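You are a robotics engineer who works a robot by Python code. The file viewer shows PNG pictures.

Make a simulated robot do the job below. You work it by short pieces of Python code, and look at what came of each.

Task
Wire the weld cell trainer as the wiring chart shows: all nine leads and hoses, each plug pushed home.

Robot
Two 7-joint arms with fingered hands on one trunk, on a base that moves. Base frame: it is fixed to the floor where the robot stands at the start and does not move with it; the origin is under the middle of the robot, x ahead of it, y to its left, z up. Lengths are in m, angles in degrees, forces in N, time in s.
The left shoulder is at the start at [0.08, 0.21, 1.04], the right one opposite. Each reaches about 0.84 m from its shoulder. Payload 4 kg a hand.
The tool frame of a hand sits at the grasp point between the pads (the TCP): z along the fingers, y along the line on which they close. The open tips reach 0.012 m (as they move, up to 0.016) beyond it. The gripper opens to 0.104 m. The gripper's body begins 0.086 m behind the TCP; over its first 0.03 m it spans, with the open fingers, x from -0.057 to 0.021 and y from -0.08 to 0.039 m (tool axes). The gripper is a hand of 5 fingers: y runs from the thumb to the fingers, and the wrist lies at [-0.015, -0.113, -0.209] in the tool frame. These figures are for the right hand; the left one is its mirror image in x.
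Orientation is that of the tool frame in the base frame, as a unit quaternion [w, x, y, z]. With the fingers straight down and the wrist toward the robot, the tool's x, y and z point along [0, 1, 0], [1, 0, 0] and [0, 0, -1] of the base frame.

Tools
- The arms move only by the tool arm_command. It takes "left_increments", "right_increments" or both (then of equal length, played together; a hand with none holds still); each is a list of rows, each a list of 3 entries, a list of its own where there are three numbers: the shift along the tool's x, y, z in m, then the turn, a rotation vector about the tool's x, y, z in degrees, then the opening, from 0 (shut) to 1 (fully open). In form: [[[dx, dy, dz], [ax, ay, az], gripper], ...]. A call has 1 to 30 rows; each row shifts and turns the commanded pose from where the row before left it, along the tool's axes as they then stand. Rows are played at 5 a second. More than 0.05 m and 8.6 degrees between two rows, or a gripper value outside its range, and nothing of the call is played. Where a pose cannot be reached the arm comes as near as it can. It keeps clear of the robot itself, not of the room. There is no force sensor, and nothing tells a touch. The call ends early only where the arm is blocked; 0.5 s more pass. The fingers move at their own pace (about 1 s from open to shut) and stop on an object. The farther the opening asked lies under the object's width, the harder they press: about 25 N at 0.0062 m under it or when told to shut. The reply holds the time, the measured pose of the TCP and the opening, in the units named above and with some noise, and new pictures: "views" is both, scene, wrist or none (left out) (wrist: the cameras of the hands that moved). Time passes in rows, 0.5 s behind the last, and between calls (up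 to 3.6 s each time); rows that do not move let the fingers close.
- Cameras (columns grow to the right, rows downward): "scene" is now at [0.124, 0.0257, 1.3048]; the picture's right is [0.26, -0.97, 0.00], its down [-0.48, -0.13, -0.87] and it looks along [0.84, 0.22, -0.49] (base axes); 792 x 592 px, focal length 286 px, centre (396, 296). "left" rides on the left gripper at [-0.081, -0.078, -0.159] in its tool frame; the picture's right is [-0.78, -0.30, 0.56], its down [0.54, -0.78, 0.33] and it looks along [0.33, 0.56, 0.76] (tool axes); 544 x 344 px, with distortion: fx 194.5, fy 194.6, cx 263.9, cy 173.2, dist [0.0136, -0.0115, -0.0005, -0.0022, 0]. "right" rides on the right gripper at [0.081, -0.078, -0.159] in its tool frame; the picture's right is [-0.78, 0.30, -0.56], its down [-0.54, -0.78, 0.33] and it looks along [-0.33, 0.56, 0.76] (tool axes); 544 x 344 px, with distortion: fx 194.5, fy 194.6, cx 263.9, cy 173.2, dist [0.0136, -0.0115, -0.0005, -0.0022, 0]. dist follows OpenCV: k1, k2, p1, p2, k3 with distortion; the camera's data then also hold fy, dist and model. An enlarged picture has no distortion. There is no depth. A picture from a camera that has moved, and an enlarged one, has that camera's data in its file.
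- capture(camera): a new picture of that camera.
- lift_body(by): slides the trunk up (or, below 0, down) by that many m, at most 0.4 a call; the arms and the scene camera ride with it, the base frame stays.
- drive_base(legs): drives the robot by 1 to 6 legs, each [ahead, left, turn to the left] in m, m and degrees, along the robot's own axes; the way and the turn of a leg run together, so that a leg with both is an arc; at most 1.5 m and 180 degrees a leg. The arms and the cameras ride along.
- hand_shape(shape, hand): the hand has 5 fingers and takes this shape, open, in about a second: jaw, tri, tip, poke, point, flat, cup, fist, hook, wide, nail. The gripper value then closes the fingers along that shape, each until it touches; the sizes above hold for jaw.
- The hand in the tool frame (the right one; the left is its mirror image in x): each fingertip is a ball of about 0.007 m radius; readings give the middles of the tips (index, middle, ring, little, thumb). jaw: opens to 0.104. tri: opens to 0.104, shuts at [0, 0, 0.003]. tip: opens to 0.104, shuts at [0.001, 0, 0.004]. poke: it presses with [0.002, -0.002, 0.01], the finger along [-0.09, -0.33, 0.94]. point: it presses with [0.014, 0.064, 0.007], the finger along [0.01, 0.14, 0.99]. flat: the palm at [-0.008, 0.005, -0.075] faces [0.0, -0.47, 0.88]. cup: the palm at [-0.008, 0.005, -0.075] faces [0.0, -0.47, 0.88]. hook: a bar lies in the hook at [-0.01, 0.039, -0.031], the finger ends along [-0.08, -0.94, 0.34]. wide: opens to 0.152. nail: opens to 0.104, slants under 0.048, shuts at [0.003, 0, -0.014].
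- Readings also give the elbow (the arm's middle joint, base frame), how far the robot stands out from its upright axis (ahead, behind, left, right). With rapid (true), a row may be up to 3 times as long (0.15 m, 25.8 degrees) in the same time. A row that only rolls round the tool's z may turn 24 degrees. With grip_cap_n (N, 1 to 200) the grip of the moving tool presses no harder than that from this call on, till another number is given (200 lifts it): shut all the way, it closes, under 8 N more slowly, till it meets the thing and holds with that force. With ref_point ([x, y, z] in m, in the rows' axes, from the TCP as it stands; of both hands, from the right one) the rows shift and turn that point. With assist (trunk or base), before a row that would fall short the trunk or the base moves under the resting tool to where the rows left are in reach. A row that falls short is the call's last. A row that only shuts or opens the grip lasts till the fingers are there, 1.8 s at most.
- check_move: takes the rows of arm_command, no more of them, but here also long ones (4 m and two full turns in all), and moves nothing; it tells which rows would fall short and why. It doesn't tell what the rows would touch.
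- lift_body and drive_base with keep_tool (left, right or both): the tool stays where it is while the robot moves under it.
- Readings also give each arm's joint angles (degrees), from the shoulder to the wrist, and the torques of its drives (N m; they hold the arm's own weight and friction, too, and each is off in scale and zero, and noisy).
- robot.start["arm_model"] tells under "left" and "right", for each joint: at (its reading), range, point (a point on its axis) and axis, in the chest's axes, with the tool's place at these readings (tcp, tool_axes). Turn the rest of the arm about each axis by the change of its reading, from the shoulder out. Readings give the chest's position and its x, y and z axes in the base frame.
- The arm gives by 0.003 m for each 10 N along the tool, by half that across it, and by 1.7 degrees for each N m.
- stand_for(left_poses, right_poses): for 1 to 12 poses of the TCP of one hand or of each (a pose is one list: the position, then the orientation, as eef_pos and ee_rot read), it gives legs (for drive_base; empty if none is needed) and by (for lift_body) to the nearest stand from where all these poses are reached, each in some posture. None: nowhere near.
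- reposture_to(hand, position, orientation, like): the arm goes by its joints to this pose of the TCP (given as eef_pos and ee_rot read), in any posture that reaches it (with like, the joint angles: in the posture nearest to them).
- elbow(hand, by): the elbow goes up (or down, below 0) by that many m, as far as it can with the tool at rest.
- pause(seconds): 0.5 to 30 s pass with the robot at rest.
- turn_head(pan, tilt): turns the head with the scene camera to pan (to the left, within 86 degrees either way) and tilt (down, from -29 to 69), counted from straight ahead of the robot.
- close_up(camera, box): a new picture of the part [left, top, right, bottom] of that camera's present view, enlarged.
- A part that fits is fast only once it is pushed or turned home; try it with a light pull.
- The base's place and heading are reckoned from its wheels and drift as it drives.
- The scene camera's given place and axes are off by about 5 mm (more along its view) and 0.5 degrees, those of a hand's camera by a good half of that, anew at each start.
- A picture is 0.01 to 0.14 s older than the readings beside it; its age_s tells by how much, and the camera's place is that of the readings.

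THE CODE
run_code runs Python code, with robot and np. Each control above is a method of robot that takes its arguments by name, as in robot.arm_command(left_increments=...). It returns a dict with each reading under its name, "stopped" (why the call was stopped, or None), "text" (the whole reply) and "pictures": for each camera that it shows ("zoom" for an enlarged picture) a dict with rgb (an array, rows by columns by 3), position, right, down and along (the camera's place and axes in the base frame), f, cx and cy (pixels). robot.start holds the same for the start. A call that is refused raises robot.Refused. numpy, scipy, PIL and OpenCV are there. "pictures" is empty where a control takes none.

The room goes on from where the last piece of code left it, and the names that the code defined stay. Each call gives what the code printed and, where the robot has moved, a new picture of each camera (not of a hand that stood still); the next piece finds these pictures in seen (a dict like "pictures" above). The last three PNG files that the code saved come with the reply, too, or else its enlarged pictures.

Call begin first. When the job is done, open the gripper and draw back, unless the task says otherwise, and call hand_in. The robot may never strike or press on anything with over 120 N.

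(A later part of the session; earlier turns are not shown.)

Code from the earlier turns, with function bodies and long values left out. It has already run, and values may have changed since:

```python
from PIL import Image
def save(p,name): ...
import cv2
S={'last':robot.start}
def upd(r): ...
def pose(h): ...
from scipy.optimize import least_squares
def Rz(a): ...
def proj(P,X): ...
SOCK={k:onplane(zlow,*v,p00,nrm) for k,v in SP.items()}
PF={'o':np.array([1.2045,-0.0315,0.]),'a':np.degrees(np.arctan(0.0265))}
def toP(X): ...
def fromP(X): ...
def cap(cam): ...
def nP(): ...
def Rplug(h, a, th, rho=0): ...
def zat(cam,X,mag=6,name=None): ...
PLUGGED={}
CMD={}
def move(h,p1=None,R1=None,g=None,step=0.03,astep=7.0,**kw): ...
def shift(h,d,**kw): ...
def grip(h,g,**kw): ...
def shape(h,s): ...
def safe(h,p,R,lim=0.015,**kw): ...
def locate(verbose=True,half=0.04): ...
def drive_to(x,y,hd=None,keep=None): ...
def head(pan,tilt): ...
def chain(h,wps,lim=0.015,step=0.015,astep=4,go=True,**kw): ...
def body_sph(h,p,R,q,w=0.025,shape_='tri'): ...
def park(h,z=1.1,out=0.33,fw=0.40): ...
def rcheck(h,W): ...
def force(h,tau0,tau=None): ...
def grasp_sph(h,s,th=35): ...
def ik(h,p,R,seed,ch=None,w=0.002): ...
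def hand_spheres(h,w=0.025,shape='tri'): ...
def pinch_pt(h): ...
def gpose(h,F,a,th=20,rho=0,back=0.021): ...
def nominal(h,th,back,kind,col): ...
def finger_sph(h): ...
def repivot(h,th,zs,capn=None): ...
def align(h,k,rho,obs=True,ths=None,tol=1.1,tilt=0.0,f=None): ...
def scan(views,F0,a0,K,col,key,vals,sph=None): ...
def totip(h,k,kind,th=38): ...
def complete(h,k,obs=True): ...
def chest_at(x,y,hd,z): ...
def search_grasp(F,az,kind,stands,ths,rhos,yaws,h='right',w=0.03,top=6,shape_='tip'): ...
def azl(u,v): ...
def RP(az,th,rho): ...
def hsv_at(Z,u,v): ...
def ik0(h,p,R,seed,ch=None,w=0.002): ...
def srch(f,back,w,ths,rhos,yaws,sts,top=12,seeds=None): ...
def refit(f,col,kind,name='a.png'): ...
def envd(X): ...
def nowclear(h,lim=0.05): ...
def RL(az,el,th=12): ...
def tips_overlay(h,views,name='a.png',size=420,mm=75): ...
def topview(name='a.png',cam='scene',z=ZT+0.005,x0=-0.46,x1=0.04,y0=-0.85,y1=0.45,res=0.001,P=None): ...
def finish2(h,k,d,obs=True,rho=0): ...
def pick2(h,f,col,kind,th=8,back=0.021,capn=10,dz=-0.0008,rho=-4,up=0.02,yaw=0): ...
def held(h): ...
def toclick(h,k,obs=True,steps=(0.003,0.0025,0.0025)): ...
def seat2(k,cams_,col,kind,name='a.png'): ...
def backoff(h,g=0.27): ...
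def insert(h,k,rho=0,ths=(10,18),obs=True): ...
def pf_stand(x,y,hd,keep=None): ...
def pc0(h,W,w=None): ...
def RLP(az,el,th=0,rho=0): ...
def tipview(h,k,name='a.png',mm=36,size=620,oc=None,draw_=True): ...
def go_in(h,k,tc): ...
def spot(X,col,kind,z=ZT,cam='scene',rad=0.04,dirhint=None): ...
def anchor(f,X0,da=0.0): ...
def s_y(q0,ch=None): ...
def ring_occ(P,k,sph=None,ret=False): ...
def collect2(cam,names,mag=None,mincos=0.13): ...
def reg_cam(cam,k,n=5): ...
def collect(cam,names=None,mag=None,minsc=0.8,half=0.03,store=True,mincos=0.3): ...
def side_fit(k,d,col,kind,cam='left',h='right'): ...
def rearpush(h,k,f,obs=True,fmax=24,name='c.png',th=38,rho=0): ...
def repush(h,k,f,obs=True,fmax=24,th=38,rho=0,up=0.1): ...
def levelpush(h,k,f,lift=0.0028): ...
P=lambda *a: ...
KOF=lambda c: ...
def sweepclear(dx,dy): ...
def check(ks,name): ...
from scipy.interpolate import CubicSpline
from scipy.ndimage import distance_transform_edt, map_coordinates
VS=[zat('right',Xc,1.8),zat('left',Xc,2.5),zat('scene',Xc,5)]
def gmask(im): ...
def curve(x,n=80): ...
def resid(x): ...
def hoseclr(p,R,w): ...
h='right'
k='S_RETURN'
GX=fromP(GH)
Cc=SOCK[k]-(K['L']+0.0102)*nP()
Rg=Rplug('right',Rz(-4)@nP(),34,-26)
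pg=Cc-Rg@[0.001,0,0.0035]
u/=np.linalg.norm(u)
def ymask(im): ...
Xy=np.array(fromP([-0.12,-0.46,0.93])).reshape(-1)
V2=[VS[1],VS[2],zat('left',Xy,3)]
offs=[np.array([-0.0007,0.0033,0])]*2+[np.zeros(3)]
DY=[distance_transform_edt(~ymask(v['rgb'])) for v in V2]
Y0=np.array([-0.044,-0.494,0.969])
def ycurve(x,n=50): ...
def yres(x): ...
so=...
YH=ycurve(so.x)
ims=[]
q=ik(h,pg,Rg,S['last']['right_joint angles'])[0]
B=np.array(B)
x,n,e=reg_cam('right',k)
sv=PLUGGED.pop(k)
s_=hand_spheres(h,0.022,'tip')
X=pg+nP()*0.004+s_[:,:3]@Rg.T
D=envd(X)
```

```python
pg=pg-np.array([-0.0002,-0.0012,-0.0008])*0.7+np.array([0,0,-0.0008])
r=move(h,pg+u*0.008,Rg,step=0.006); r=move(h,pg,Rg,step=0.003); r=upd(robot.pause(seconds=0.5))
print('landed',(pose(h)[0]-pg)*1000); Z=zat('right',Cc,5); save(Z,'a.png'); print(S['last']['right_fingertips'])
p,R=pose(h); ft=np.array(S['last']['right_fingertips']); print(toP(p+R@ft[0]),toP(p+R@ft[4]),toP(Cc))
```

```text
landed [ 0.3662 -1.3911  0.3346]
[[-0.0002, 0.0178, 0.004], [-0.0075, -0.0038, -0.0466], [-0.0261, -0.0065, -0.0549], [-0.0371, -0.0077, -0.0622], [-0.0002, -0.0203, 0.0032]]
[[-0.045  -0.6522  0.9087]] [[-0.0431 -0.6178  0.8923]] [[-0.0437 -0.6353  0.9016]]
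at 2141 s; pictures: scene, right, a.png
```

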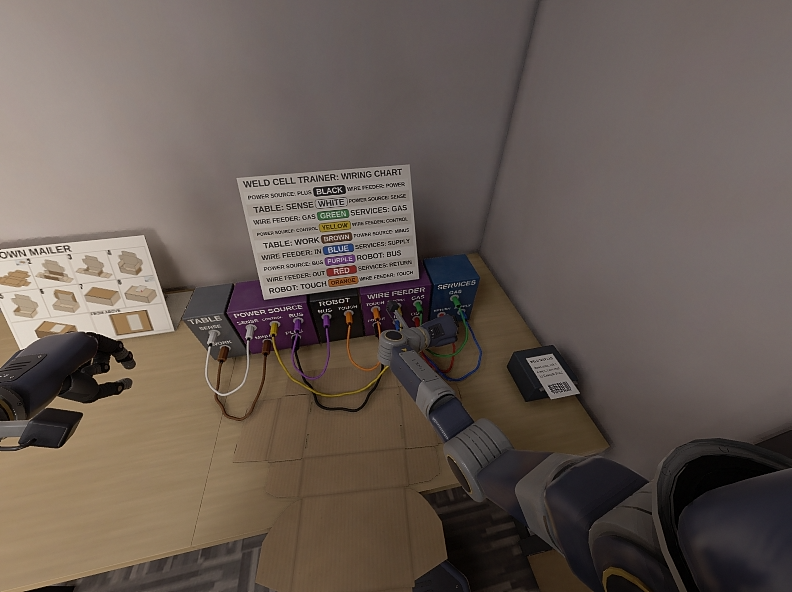

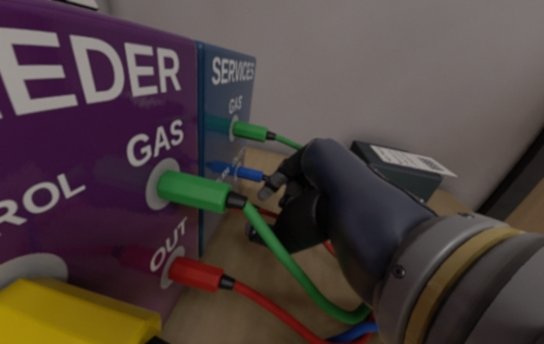

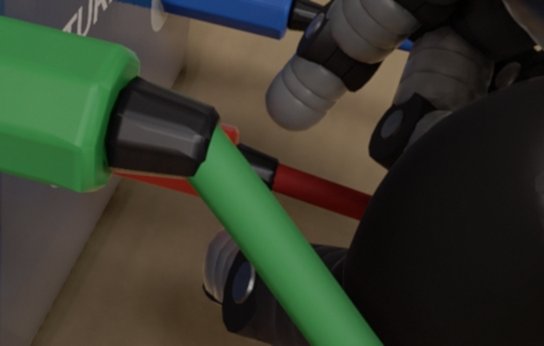

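```python
r=grip(h,0,grip_cap_n=15); r=upd(robot.pause(seconds=0.5)); print('w',r[h+'_grip_width']); tau0=np.array(S['last'][h+'_joint torques']); Rp=Rz(PF['a']); ims=[zat('right',Cc,6)['rgb']]
for dv in ([0.004,0.0005,0.0008],[0.003,0.0004,0.0012],[0.003,0.0005,0.0005],[0.003,0.0005,0.0004],[0.003,0.0005,0.0003]):
    r=shift(h,Rp@dv,step=0.002,learn=False); Fo=force(h,tau0); print('F',Fo,((pose(h)[0]-CMD[h][0])*1000).round(1),((pose(h)[0]-pg)*1000).round(1),S['last'][h+'_grip_width']); ims.append(zat('right',Cc,6)['rgb'])
    if Fo[0]>17 or np.linalg.norm(Fo)>24 or r['stopped'] or S['last'][h+'_grip_width']>0.01 or (pose(h)[0]-pg)@nP()>0.009: break
while len(ims)<6: ims.append(np.zeros_like(ims[0]))
Image.fromarray(np.vstack([np.hstack(ims[:3]),np.hstack(ims[3:6])])).save('c.png')
e=pose(h)[0]-CMD[h][0]; r=shift(h,e*0.9+nP()*0.0012,step=0.004,learn=False); r=grip(h,0.22)
r=move(h,pg+u*0.03,Rg,step=0.006); r=move(h,pg+u*0.12,Rg,step=0.012); r=upd(robot.pause(seconds=0.5))
f=seat2(k,['right','scene'],'red','hose')
```

```text
w 0.0003
F [ 3.2 -0.3  1.1] [-3.5 -0.6 -0.2] [ 0.6 -0.4  0.7] 0.0003
F [ 4.6 -0.1  1.1] [-3.4 -2.1 -0.2] [ 3.7 -1.4  1.9] 0.0003
F [ 8.8  0.5 -0.2] [-5.8 -0.8 -0.1] [4.3 0.4 2.5] 0.0003
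F [12.4  0.8 -0.4] [-8.5 -0.5 -0.3] [4.6 1.2 2.7] 0.0003
F [14.6  1.3 -0.9] [-9.9  0.1 -0.7] [6.2 2.4 2.6] 0.0003
S_RETURN shoulder (in,left,up) mm [-0.7 -0.8 -1. ] axis left,up [-3.8 -4.8] [0.55, 0.16] (57.8, 0.0)
at 2153 s; pictures: scene, right, c.png, a.png
```

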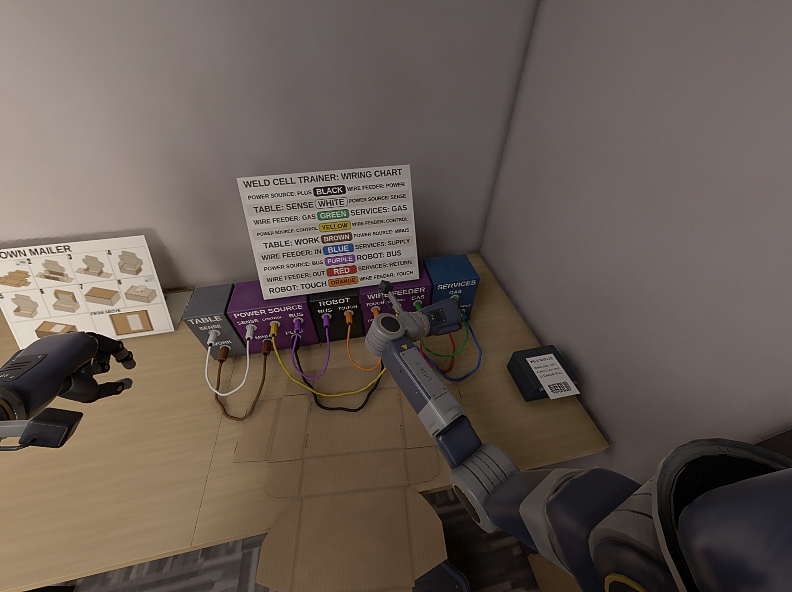

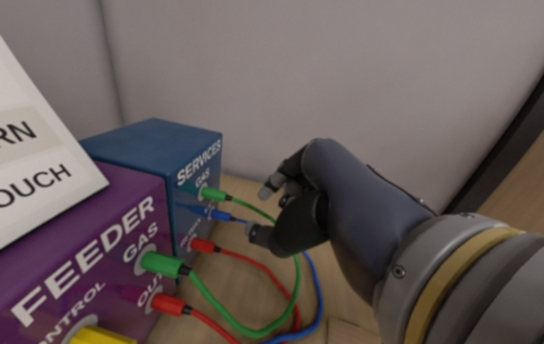

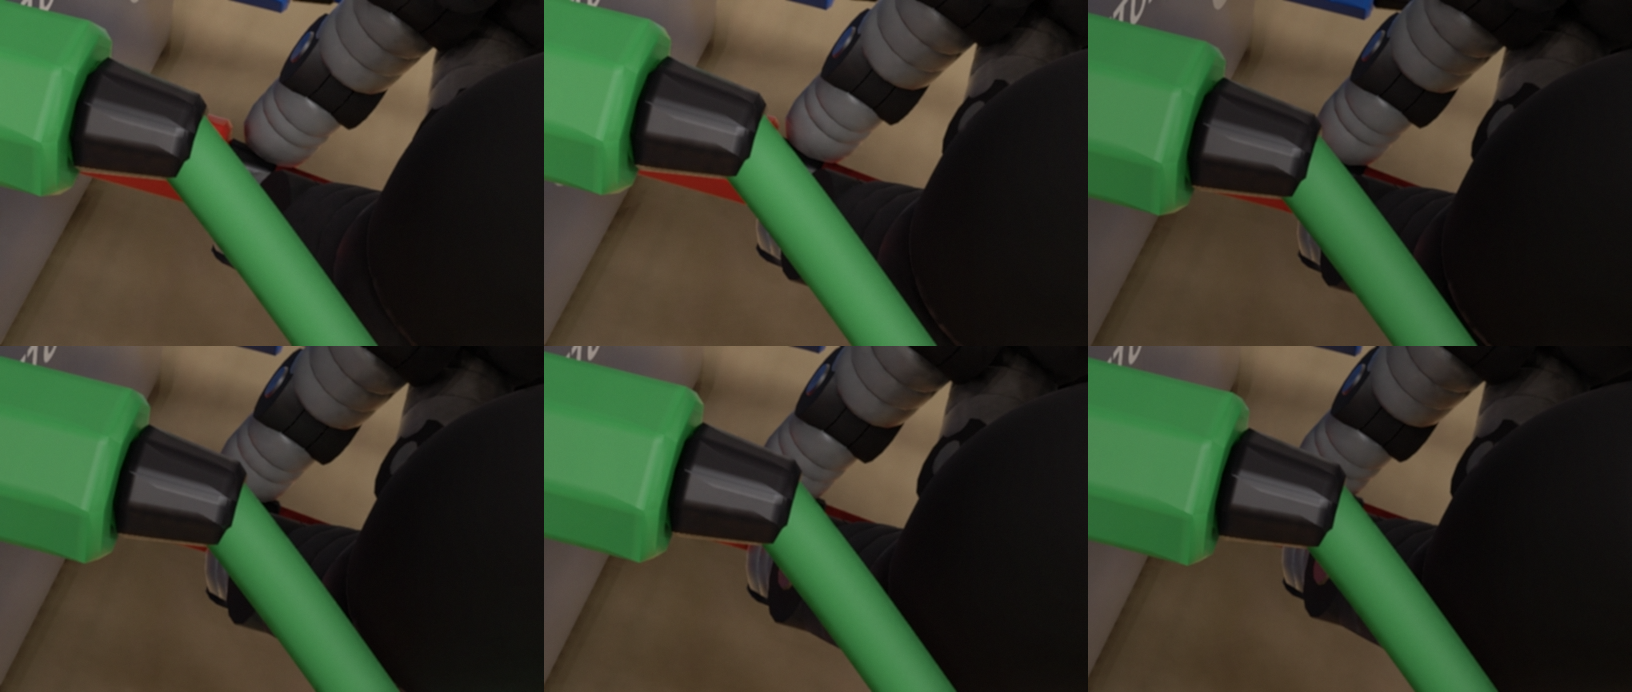

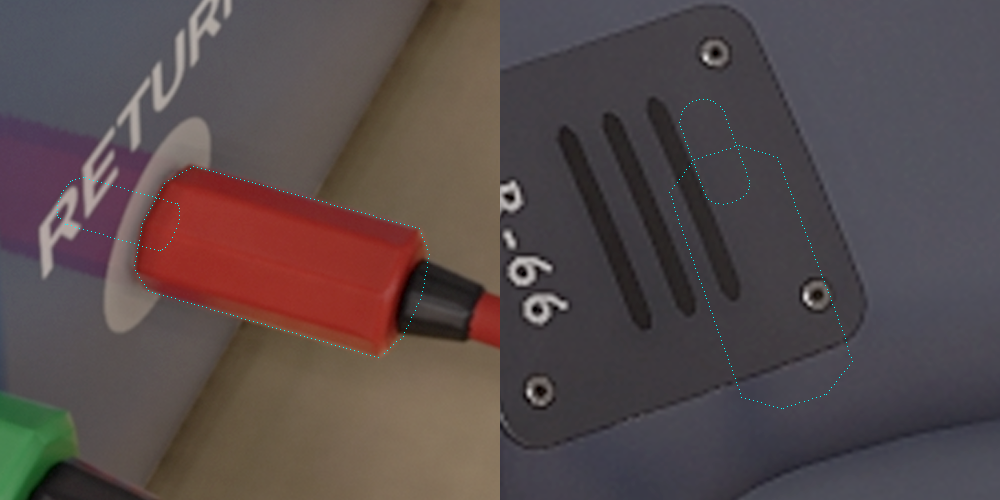

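```python
def graze(ks,name='a.png',mm=0.04,sz=600):
    ims=[]
    for kk in ks:
        Z=zat('right',SOCK[kk]-nP()*0.004,6); cc=proj(Z,SOCK[kk]-nP()*0.004)[0]; d=(SOCK[kk]-Z['position'])@Z['along']; s_=sz/(mm*Z['f']/d)
        A=np.array([[s_,0,sz/2-s_*cc[0]],[0,s_,sz/2-s_*cc[1]]]); im=cv2.warpAffine(Z['rgb'],A,(sz,sz),flags=cv2.INTER_CUBIC); ims.append(np.clip(im*1.4,0,255).astype(np.uint8))
    Image.fromarray(np.hstack(ims)).save(name)
wps=[(P(-0.12,-0.63,1.07),Rg),(P(-0.11,-0.70,1.07),Rplug('right',nP(),28,-5)),(P(-0.07,-0.735,1.045),Rplug('right',nP(),17,0))]
chain(h,wps,go=False); r=chain(h,wps,lim=0.02,step=0.02,astep=5); r=upd(robot.pause(seconds=0.6)); nowclear(h,0.1)
graze(('S_RETURN','S_SUPPLY'))
```

```text
q [-15.  27.  -8.  85. -67. -95. 101.] err 0.0000 {}
q [ -3.  32.   2.  92. -43. -93.  84.] err 0.0000 {}
q [  2.  45.   4.  71. -38. -93.  79.] err 0.0000 {}
now [[-0.07  -0.736  1.044]] q [  0.  45.   8.  72. -40. -92.  78.] {'panel': 0.062, 'plugs': 0.071}
at 2157 s; pictures: scene, right, a.png
```

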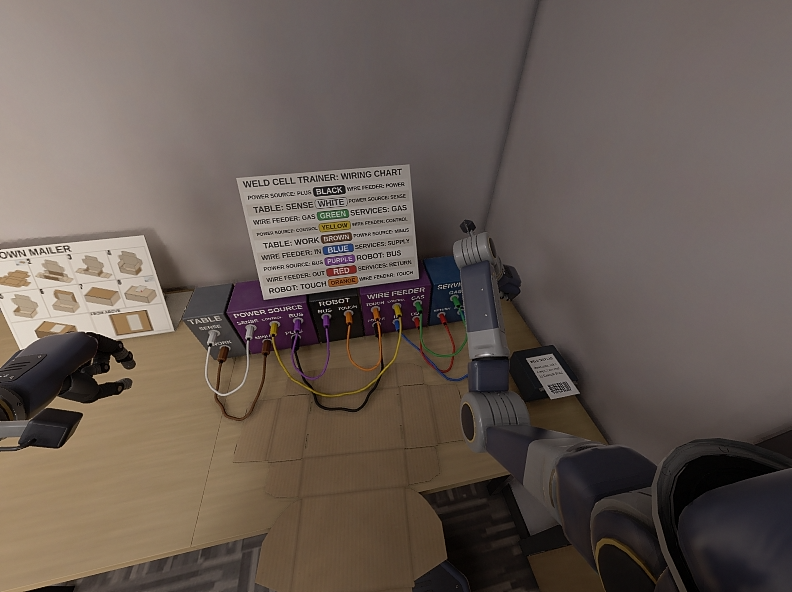

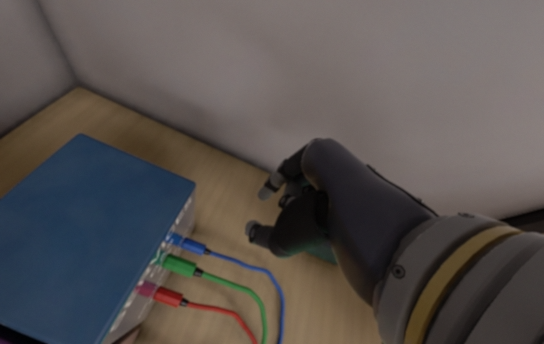

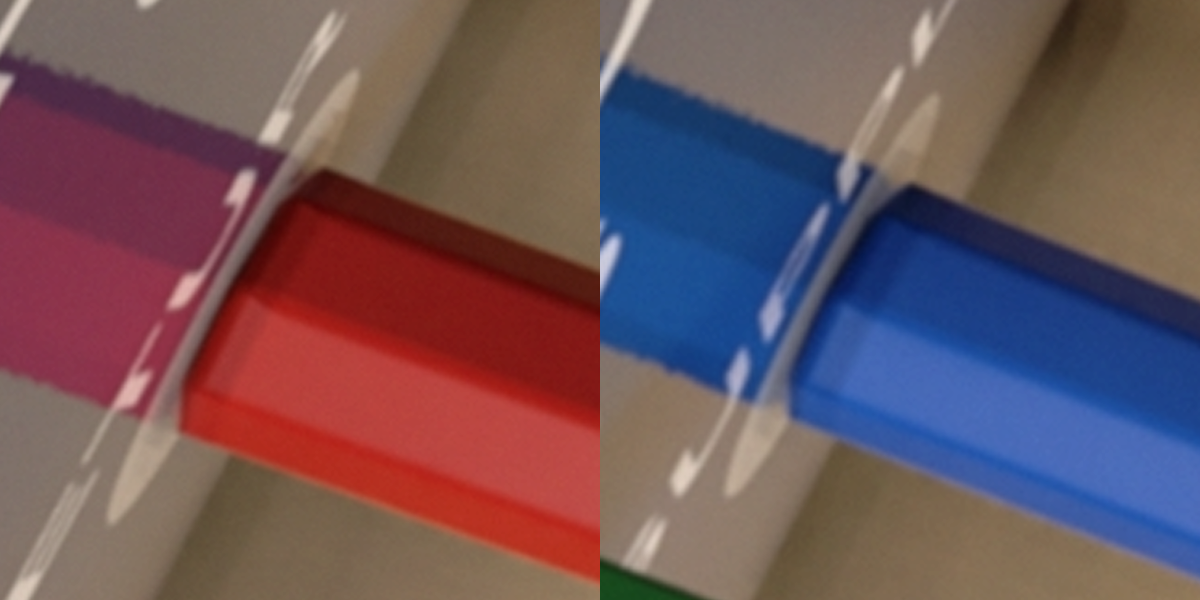

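```python
r=safe('right',P(-0.078,-0.70,1.055),Rplug('right',nP(),18,0),lim=0.02,step=0.02)
for dy in np.arange(0,0.76,0.1): print(round(dy,3),sweepclear(0,dy))
print(toP(cap('right')['position']))
```

```text
0.0 {'left': {}, 'right': {'panel': 0.072, 'plugs': 0.072}}
0.1 {'left': {}, 'right': {'panel': 0.071, 'chart': 0.102, 'plugs': 0.075}}
0.2 {'left': {}, 'right': {'panel': 0.07, 'chart': 0.1, 'plugs': 0.071}}
0.3 {'left': {}, 'right': {'panel': 0.069, 'chart': 0.099, 'plugs': 0.07}}
0.4 {'left': {}, 'right': {'panel': 0.068, 'chart': 0.098, 'plugs': 0.071}}
0.5 {'left': {}, 'right': {'panel': 0.067, 'chart': 0.097, 'plugs': 0.069}}
0.6 {'left': {}, 'right': {'panel': 0.066, 'chart': 0.097, 'plugs': 0.07}}
0.7 {'left': {}, 'right': {'panel': 0.065, 'plugs': 0.07}}
[[-0.05   -0.6176  1.2369]]
at 2158 s; pictures: scene, right
```

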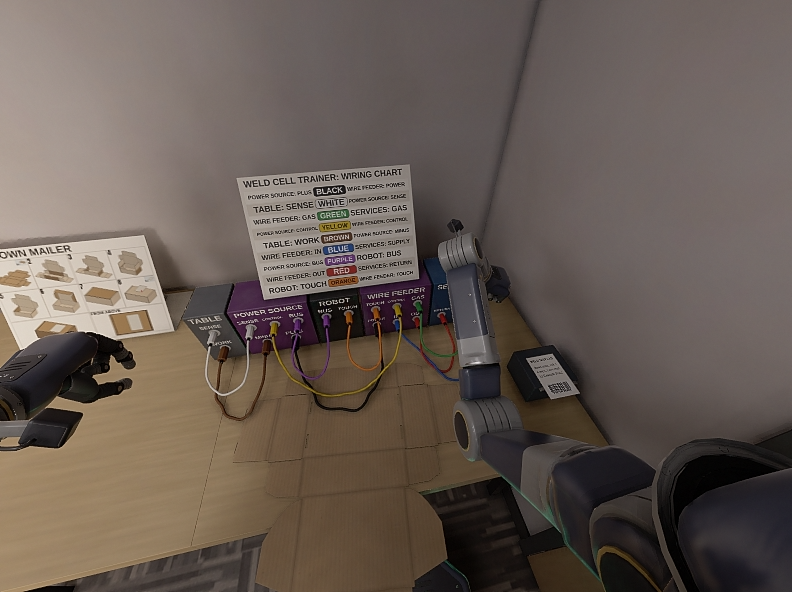

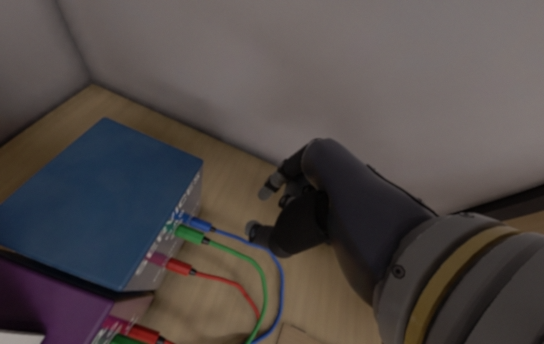

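```python
TILES=[]
def tile(kk,mm=0.036,sz=340):
    Z=zat('right',SOCK[kk]-nP()*0.004,6); cc=proj(Z,SOCK[kk]-nP()*0.004)[0]; d=(SOCK[kk]-Z['position'])@Z['along']; s_=sz/(mm*Z['f']/d)
    A=np.array([[s_,0,sz/2-s_*cc[0]],[0,s_,sz/2-s_*cc[1]]]); im=np.clip(cv2.warpAffine(Z['rgb'],A,(sz,sz),flags=cv2.INTER_CUBIC)*1.4,0,255).astype(np.uint8)
    cv2.putText(im,kk,(4,18),0,0.6,(255,255,0),2); TILES.append(im)
tile('S_GAS')
for cy,ks in ((-0.455,['WF_GAS','WF_OUT']),(-0.39,['WF_CONTROL','WF_IN']),(-0.33,['WF_TOUCH','WF_POWER']),(-0.25,['R_TOUCH','R_BUS']),(-0.135,['PS_BUS','PS_PLUS','PS_CONTROL','PS_MINUS']),(-0.03,['PS_SENSE']),(0.1,['T_SENSE','T_WORK'])):
    r=drive_to(0.543,cy+0.195); 
    if r['stopped']: break
    locate(verbose=False); c=nowclear('right',0.06)
    if min(c.values())<0.04: break
    for kk in ks: tile(kk)
while len(TILES)%4: TILES.append(np.zeros_like(TILES[0]))
rows=[np.hstack(TILES[i:i+4]) for i in range(0,len(TILES),4)]
Image.fromarray(np.vstack(rows[:2])).save('a.png'); Image.fromarray(np.vstack(rows[2:])).save('b.png')
```

```text
base [0.5442, -0.269, -0.3]
now [[-0.08  -0.539  1.055]] q [ -4.  44.   7.  76. -41. -97.  80.] {}
base [0.5451, -0.1885, -0.6]
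now [[-0.081 -0.466  1.055]] q [ -4.  44.   7.  76. -41. -97.  80.] {}
base [0.5422, -0.1377, -0.6]
now [[-0.083 -0.41   1.057]] q [ -4.  44.   7.  76. -41. -97.  80.] {}
base [0.541, -0.06, -0.7]
now [[-0.081 -0.332  1.056]] q [ -4.  44.   7.  76. -41. -97.  80.] {}
base [0.5436, 0.0598, -0.7]
now [[-0.078 -0.215  1.057]] q [ -4.  44.   7.  76. -41. -97.  80.] {}
base [0.5388, 0.1638, -0.4]
now [[-0.077 -0.105  1.056]] q [ -4.  44.   7.  76. -41. -97.  80.] {}
base [0.5479, 0.2955, -0.3]
now [[-0.072  0.029  1.056]] q [ -4.  44.   7.  76. -41. -97.  80.] {}
at 2170 s; pictures: scene, right, left, a.png, b.png
```

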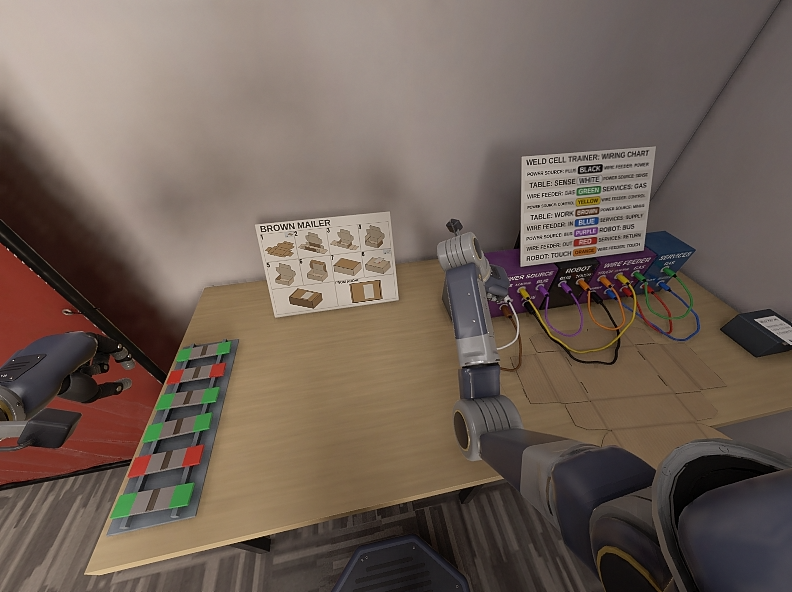

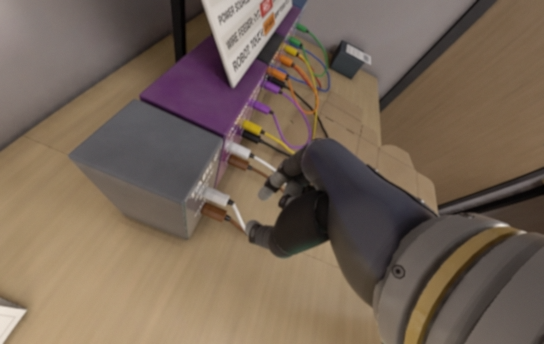

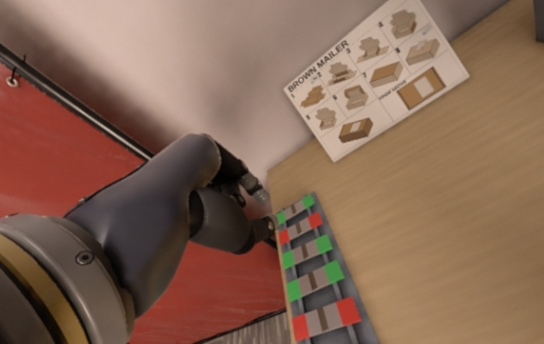

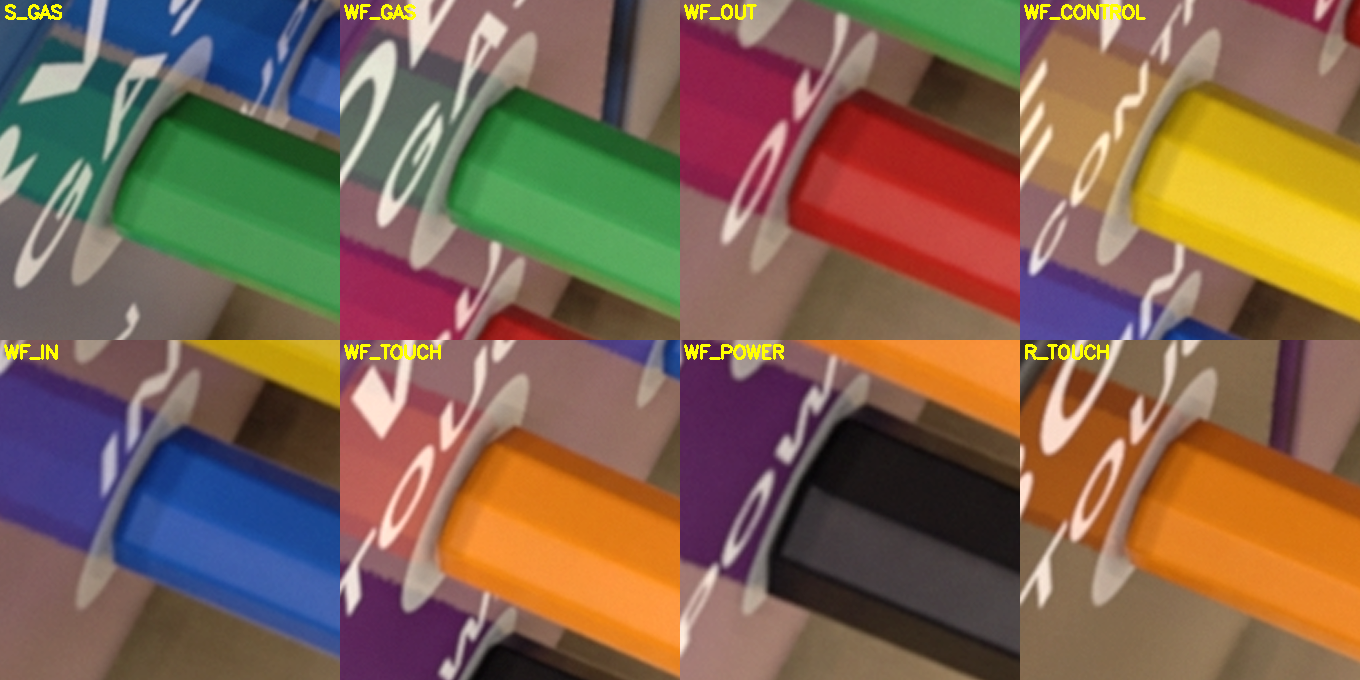

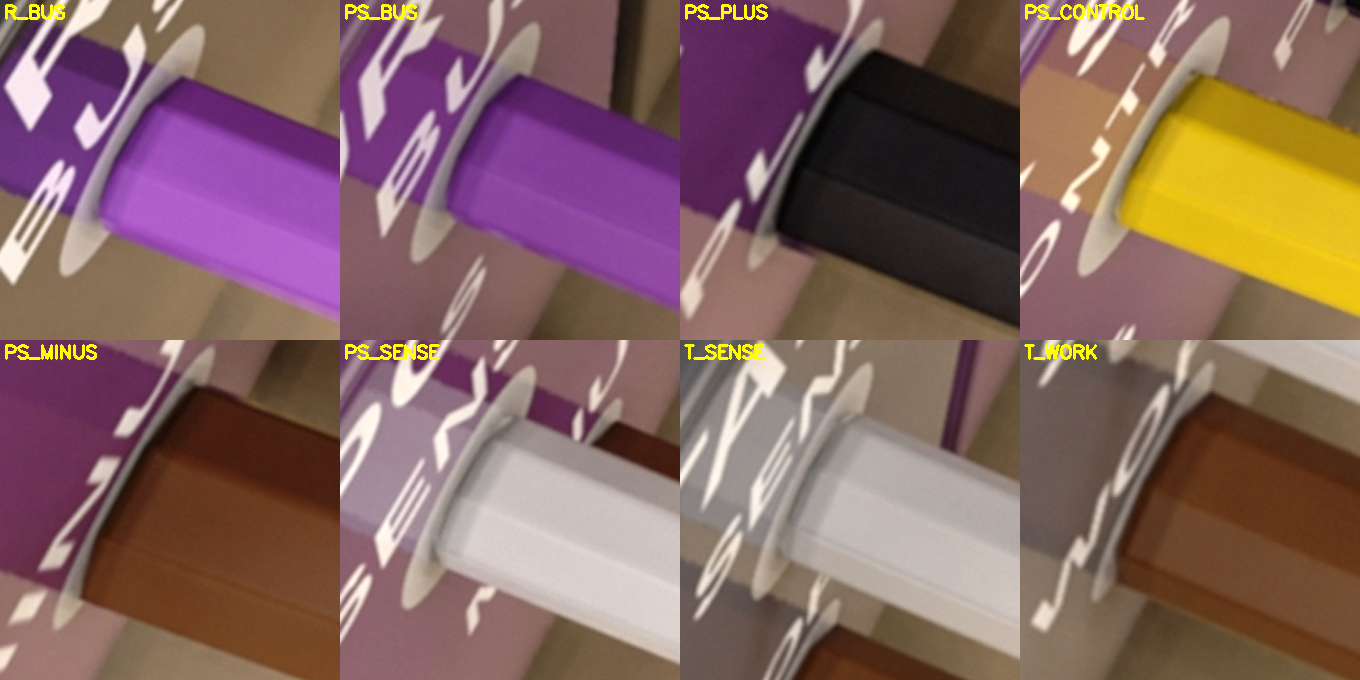

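```python
r=shift('right',[-0.1,0,0.06],step=0.03); r=park('right',z=1.17,out=0.36,fw=0.36)
r=drive_to(0.42,0.28); r=drive_to(0.42,-0.36)
for hh in ('right','left'):
    r=shape(hh,'jaw'); r=grip(hh,1.0,grip_cap_n=200)
r=head(0,32); locate(); nowclear('left',0.15); nowclear('right',0.15)
save(zat('scene',P(-0.03,-0.36,1.0),2.5),'a.png'); save(zat('scene',P(-0.05,-0.16,0.93),5),'b.png'); save(zat('scene',P(-0.05,-0.54,0.93),5),'c.png')
print(S['last']['right_grip_width'],S['last']['left_grip_width'])
```

```text
base [0.417, 0.2799, -0.6]
base [0.4308, -0.3653, 0.2]
Traceback (most recent call last):
  File "code298", line 5, in <module>
    r=head(0,32); locate(); nowclear('left',0.15); nowclear('right',0.15)
                  ~~~~~~^^
  File "code51", line 4, in locate
    P=obs[0]['P']; M=np.c_[P['right'],P['down'],P['along']]; Xm=np.array([SM[v['k']] for v in obs]); xy=np.array([v['xy'] for v in obs])
      ~~~^^^
IndexError: list index out of range
at 2186 s; pictures: scene, right, left, 6021_zoom.png, 6022_zoom.png, 6023_zoom.png
```

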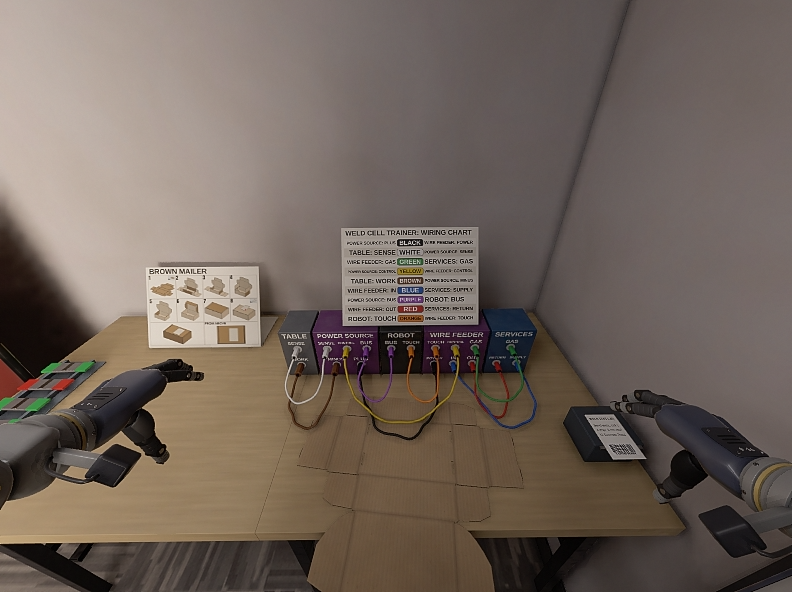

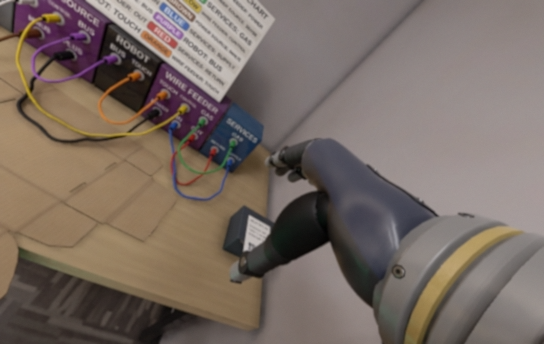

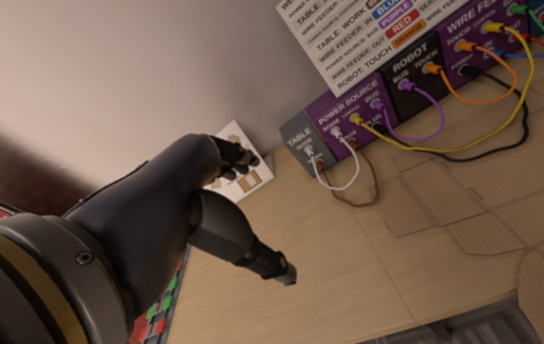

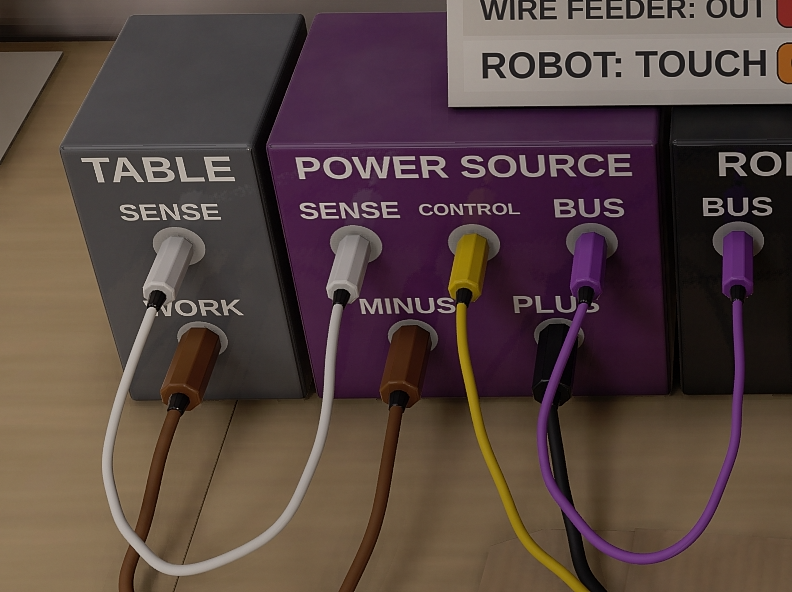

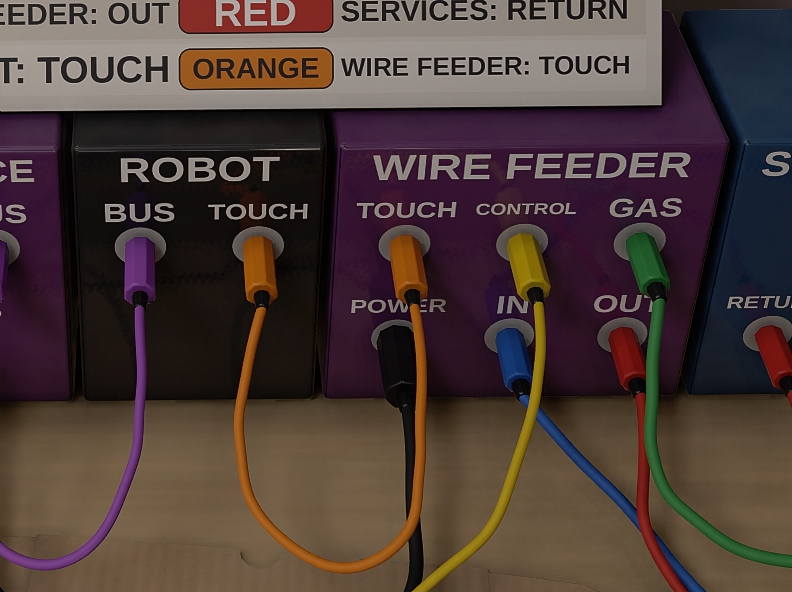

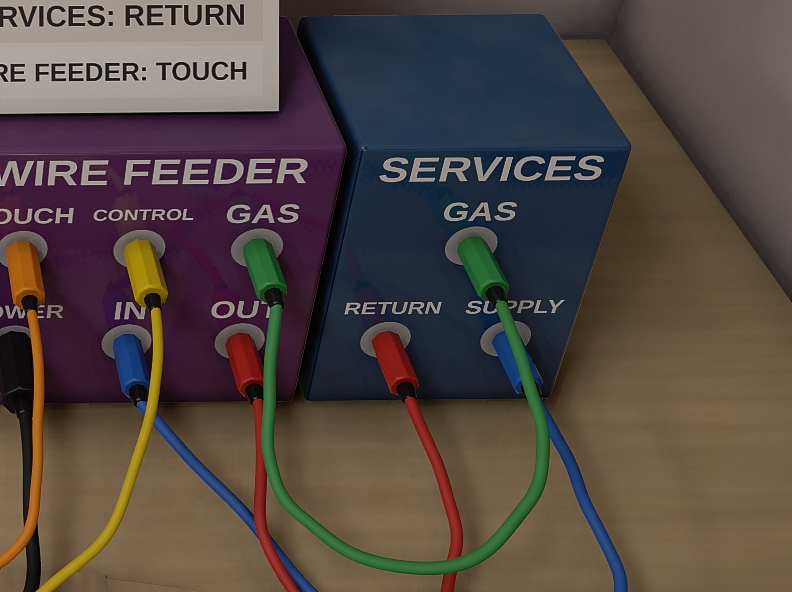

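```python
r=upd(robot.pause(seconds=3))
z=robot.close_up(camera='scene',box=[268,215,556,445])['pictures']['zoom']; Image.fromarray(z['rgb']).save('a.png')
Image.fromarray(robot.start['pictures']['scene']['rgb']).save('b.png')
print(S['last']['right_grip_width'],S['last']['left_grip_width'],toP(pose('right')[0]),toP(pose('left')[0]))
Image.fromarray(cap('scene')['rgb']).save('c.png')
```

```text
0.0971 0.1012 [[-0.4357 -0.6585  1.1704]] [[-0.3905  0.0339  1.1976]]
at 2192 s; pictures: scene, a.png, b.png, c.png
```

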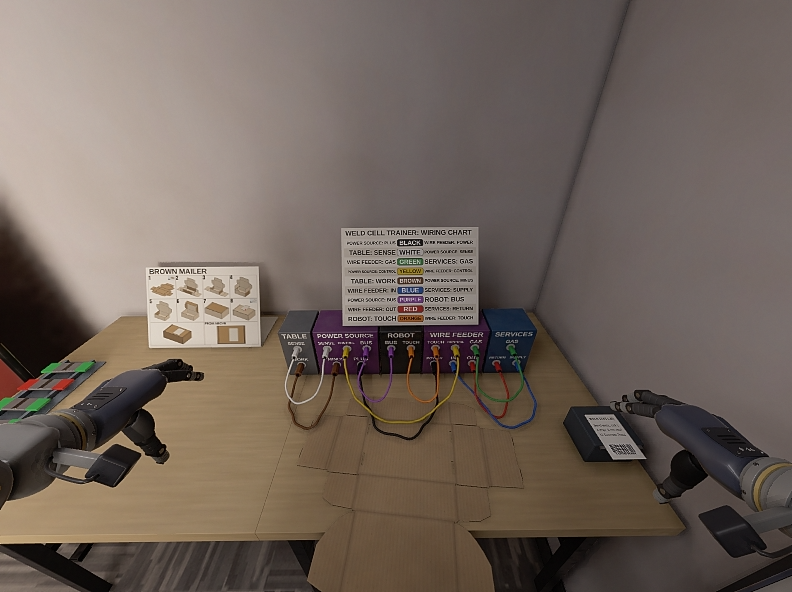

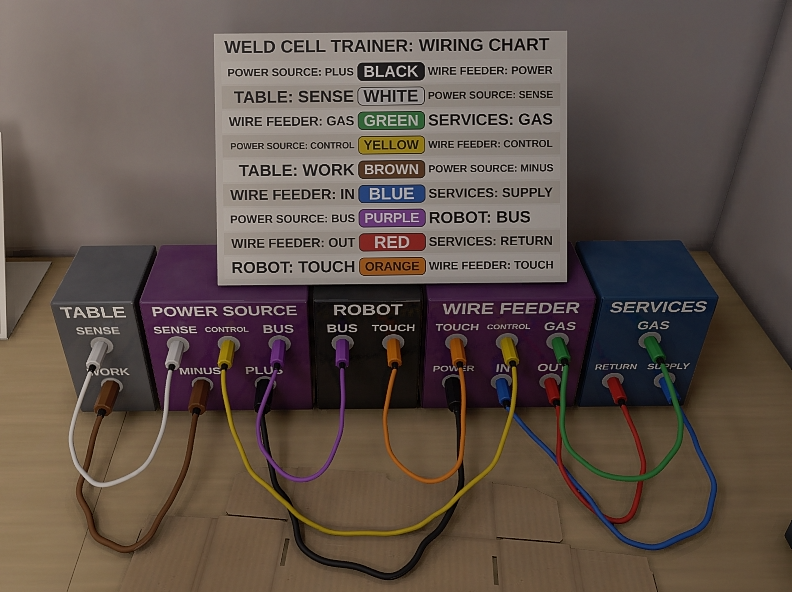

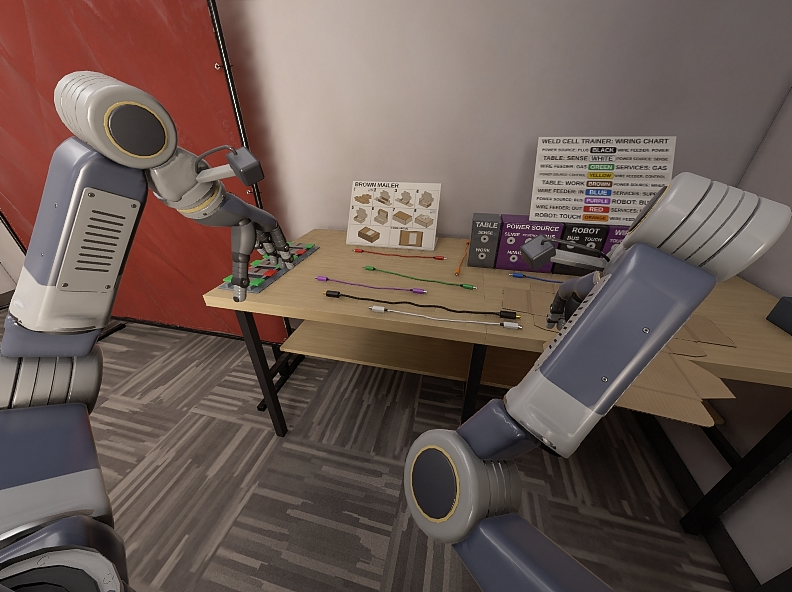

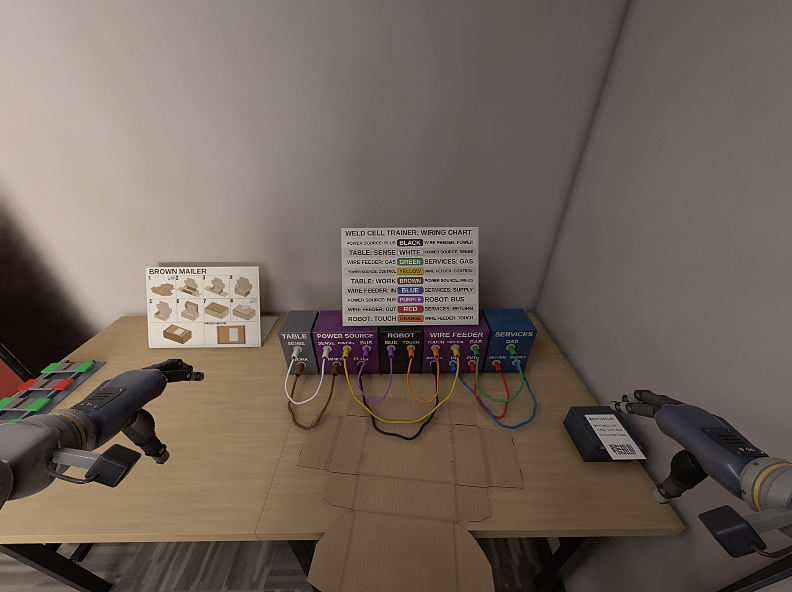

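Request:
hand_in()

```text
Handed in.
```

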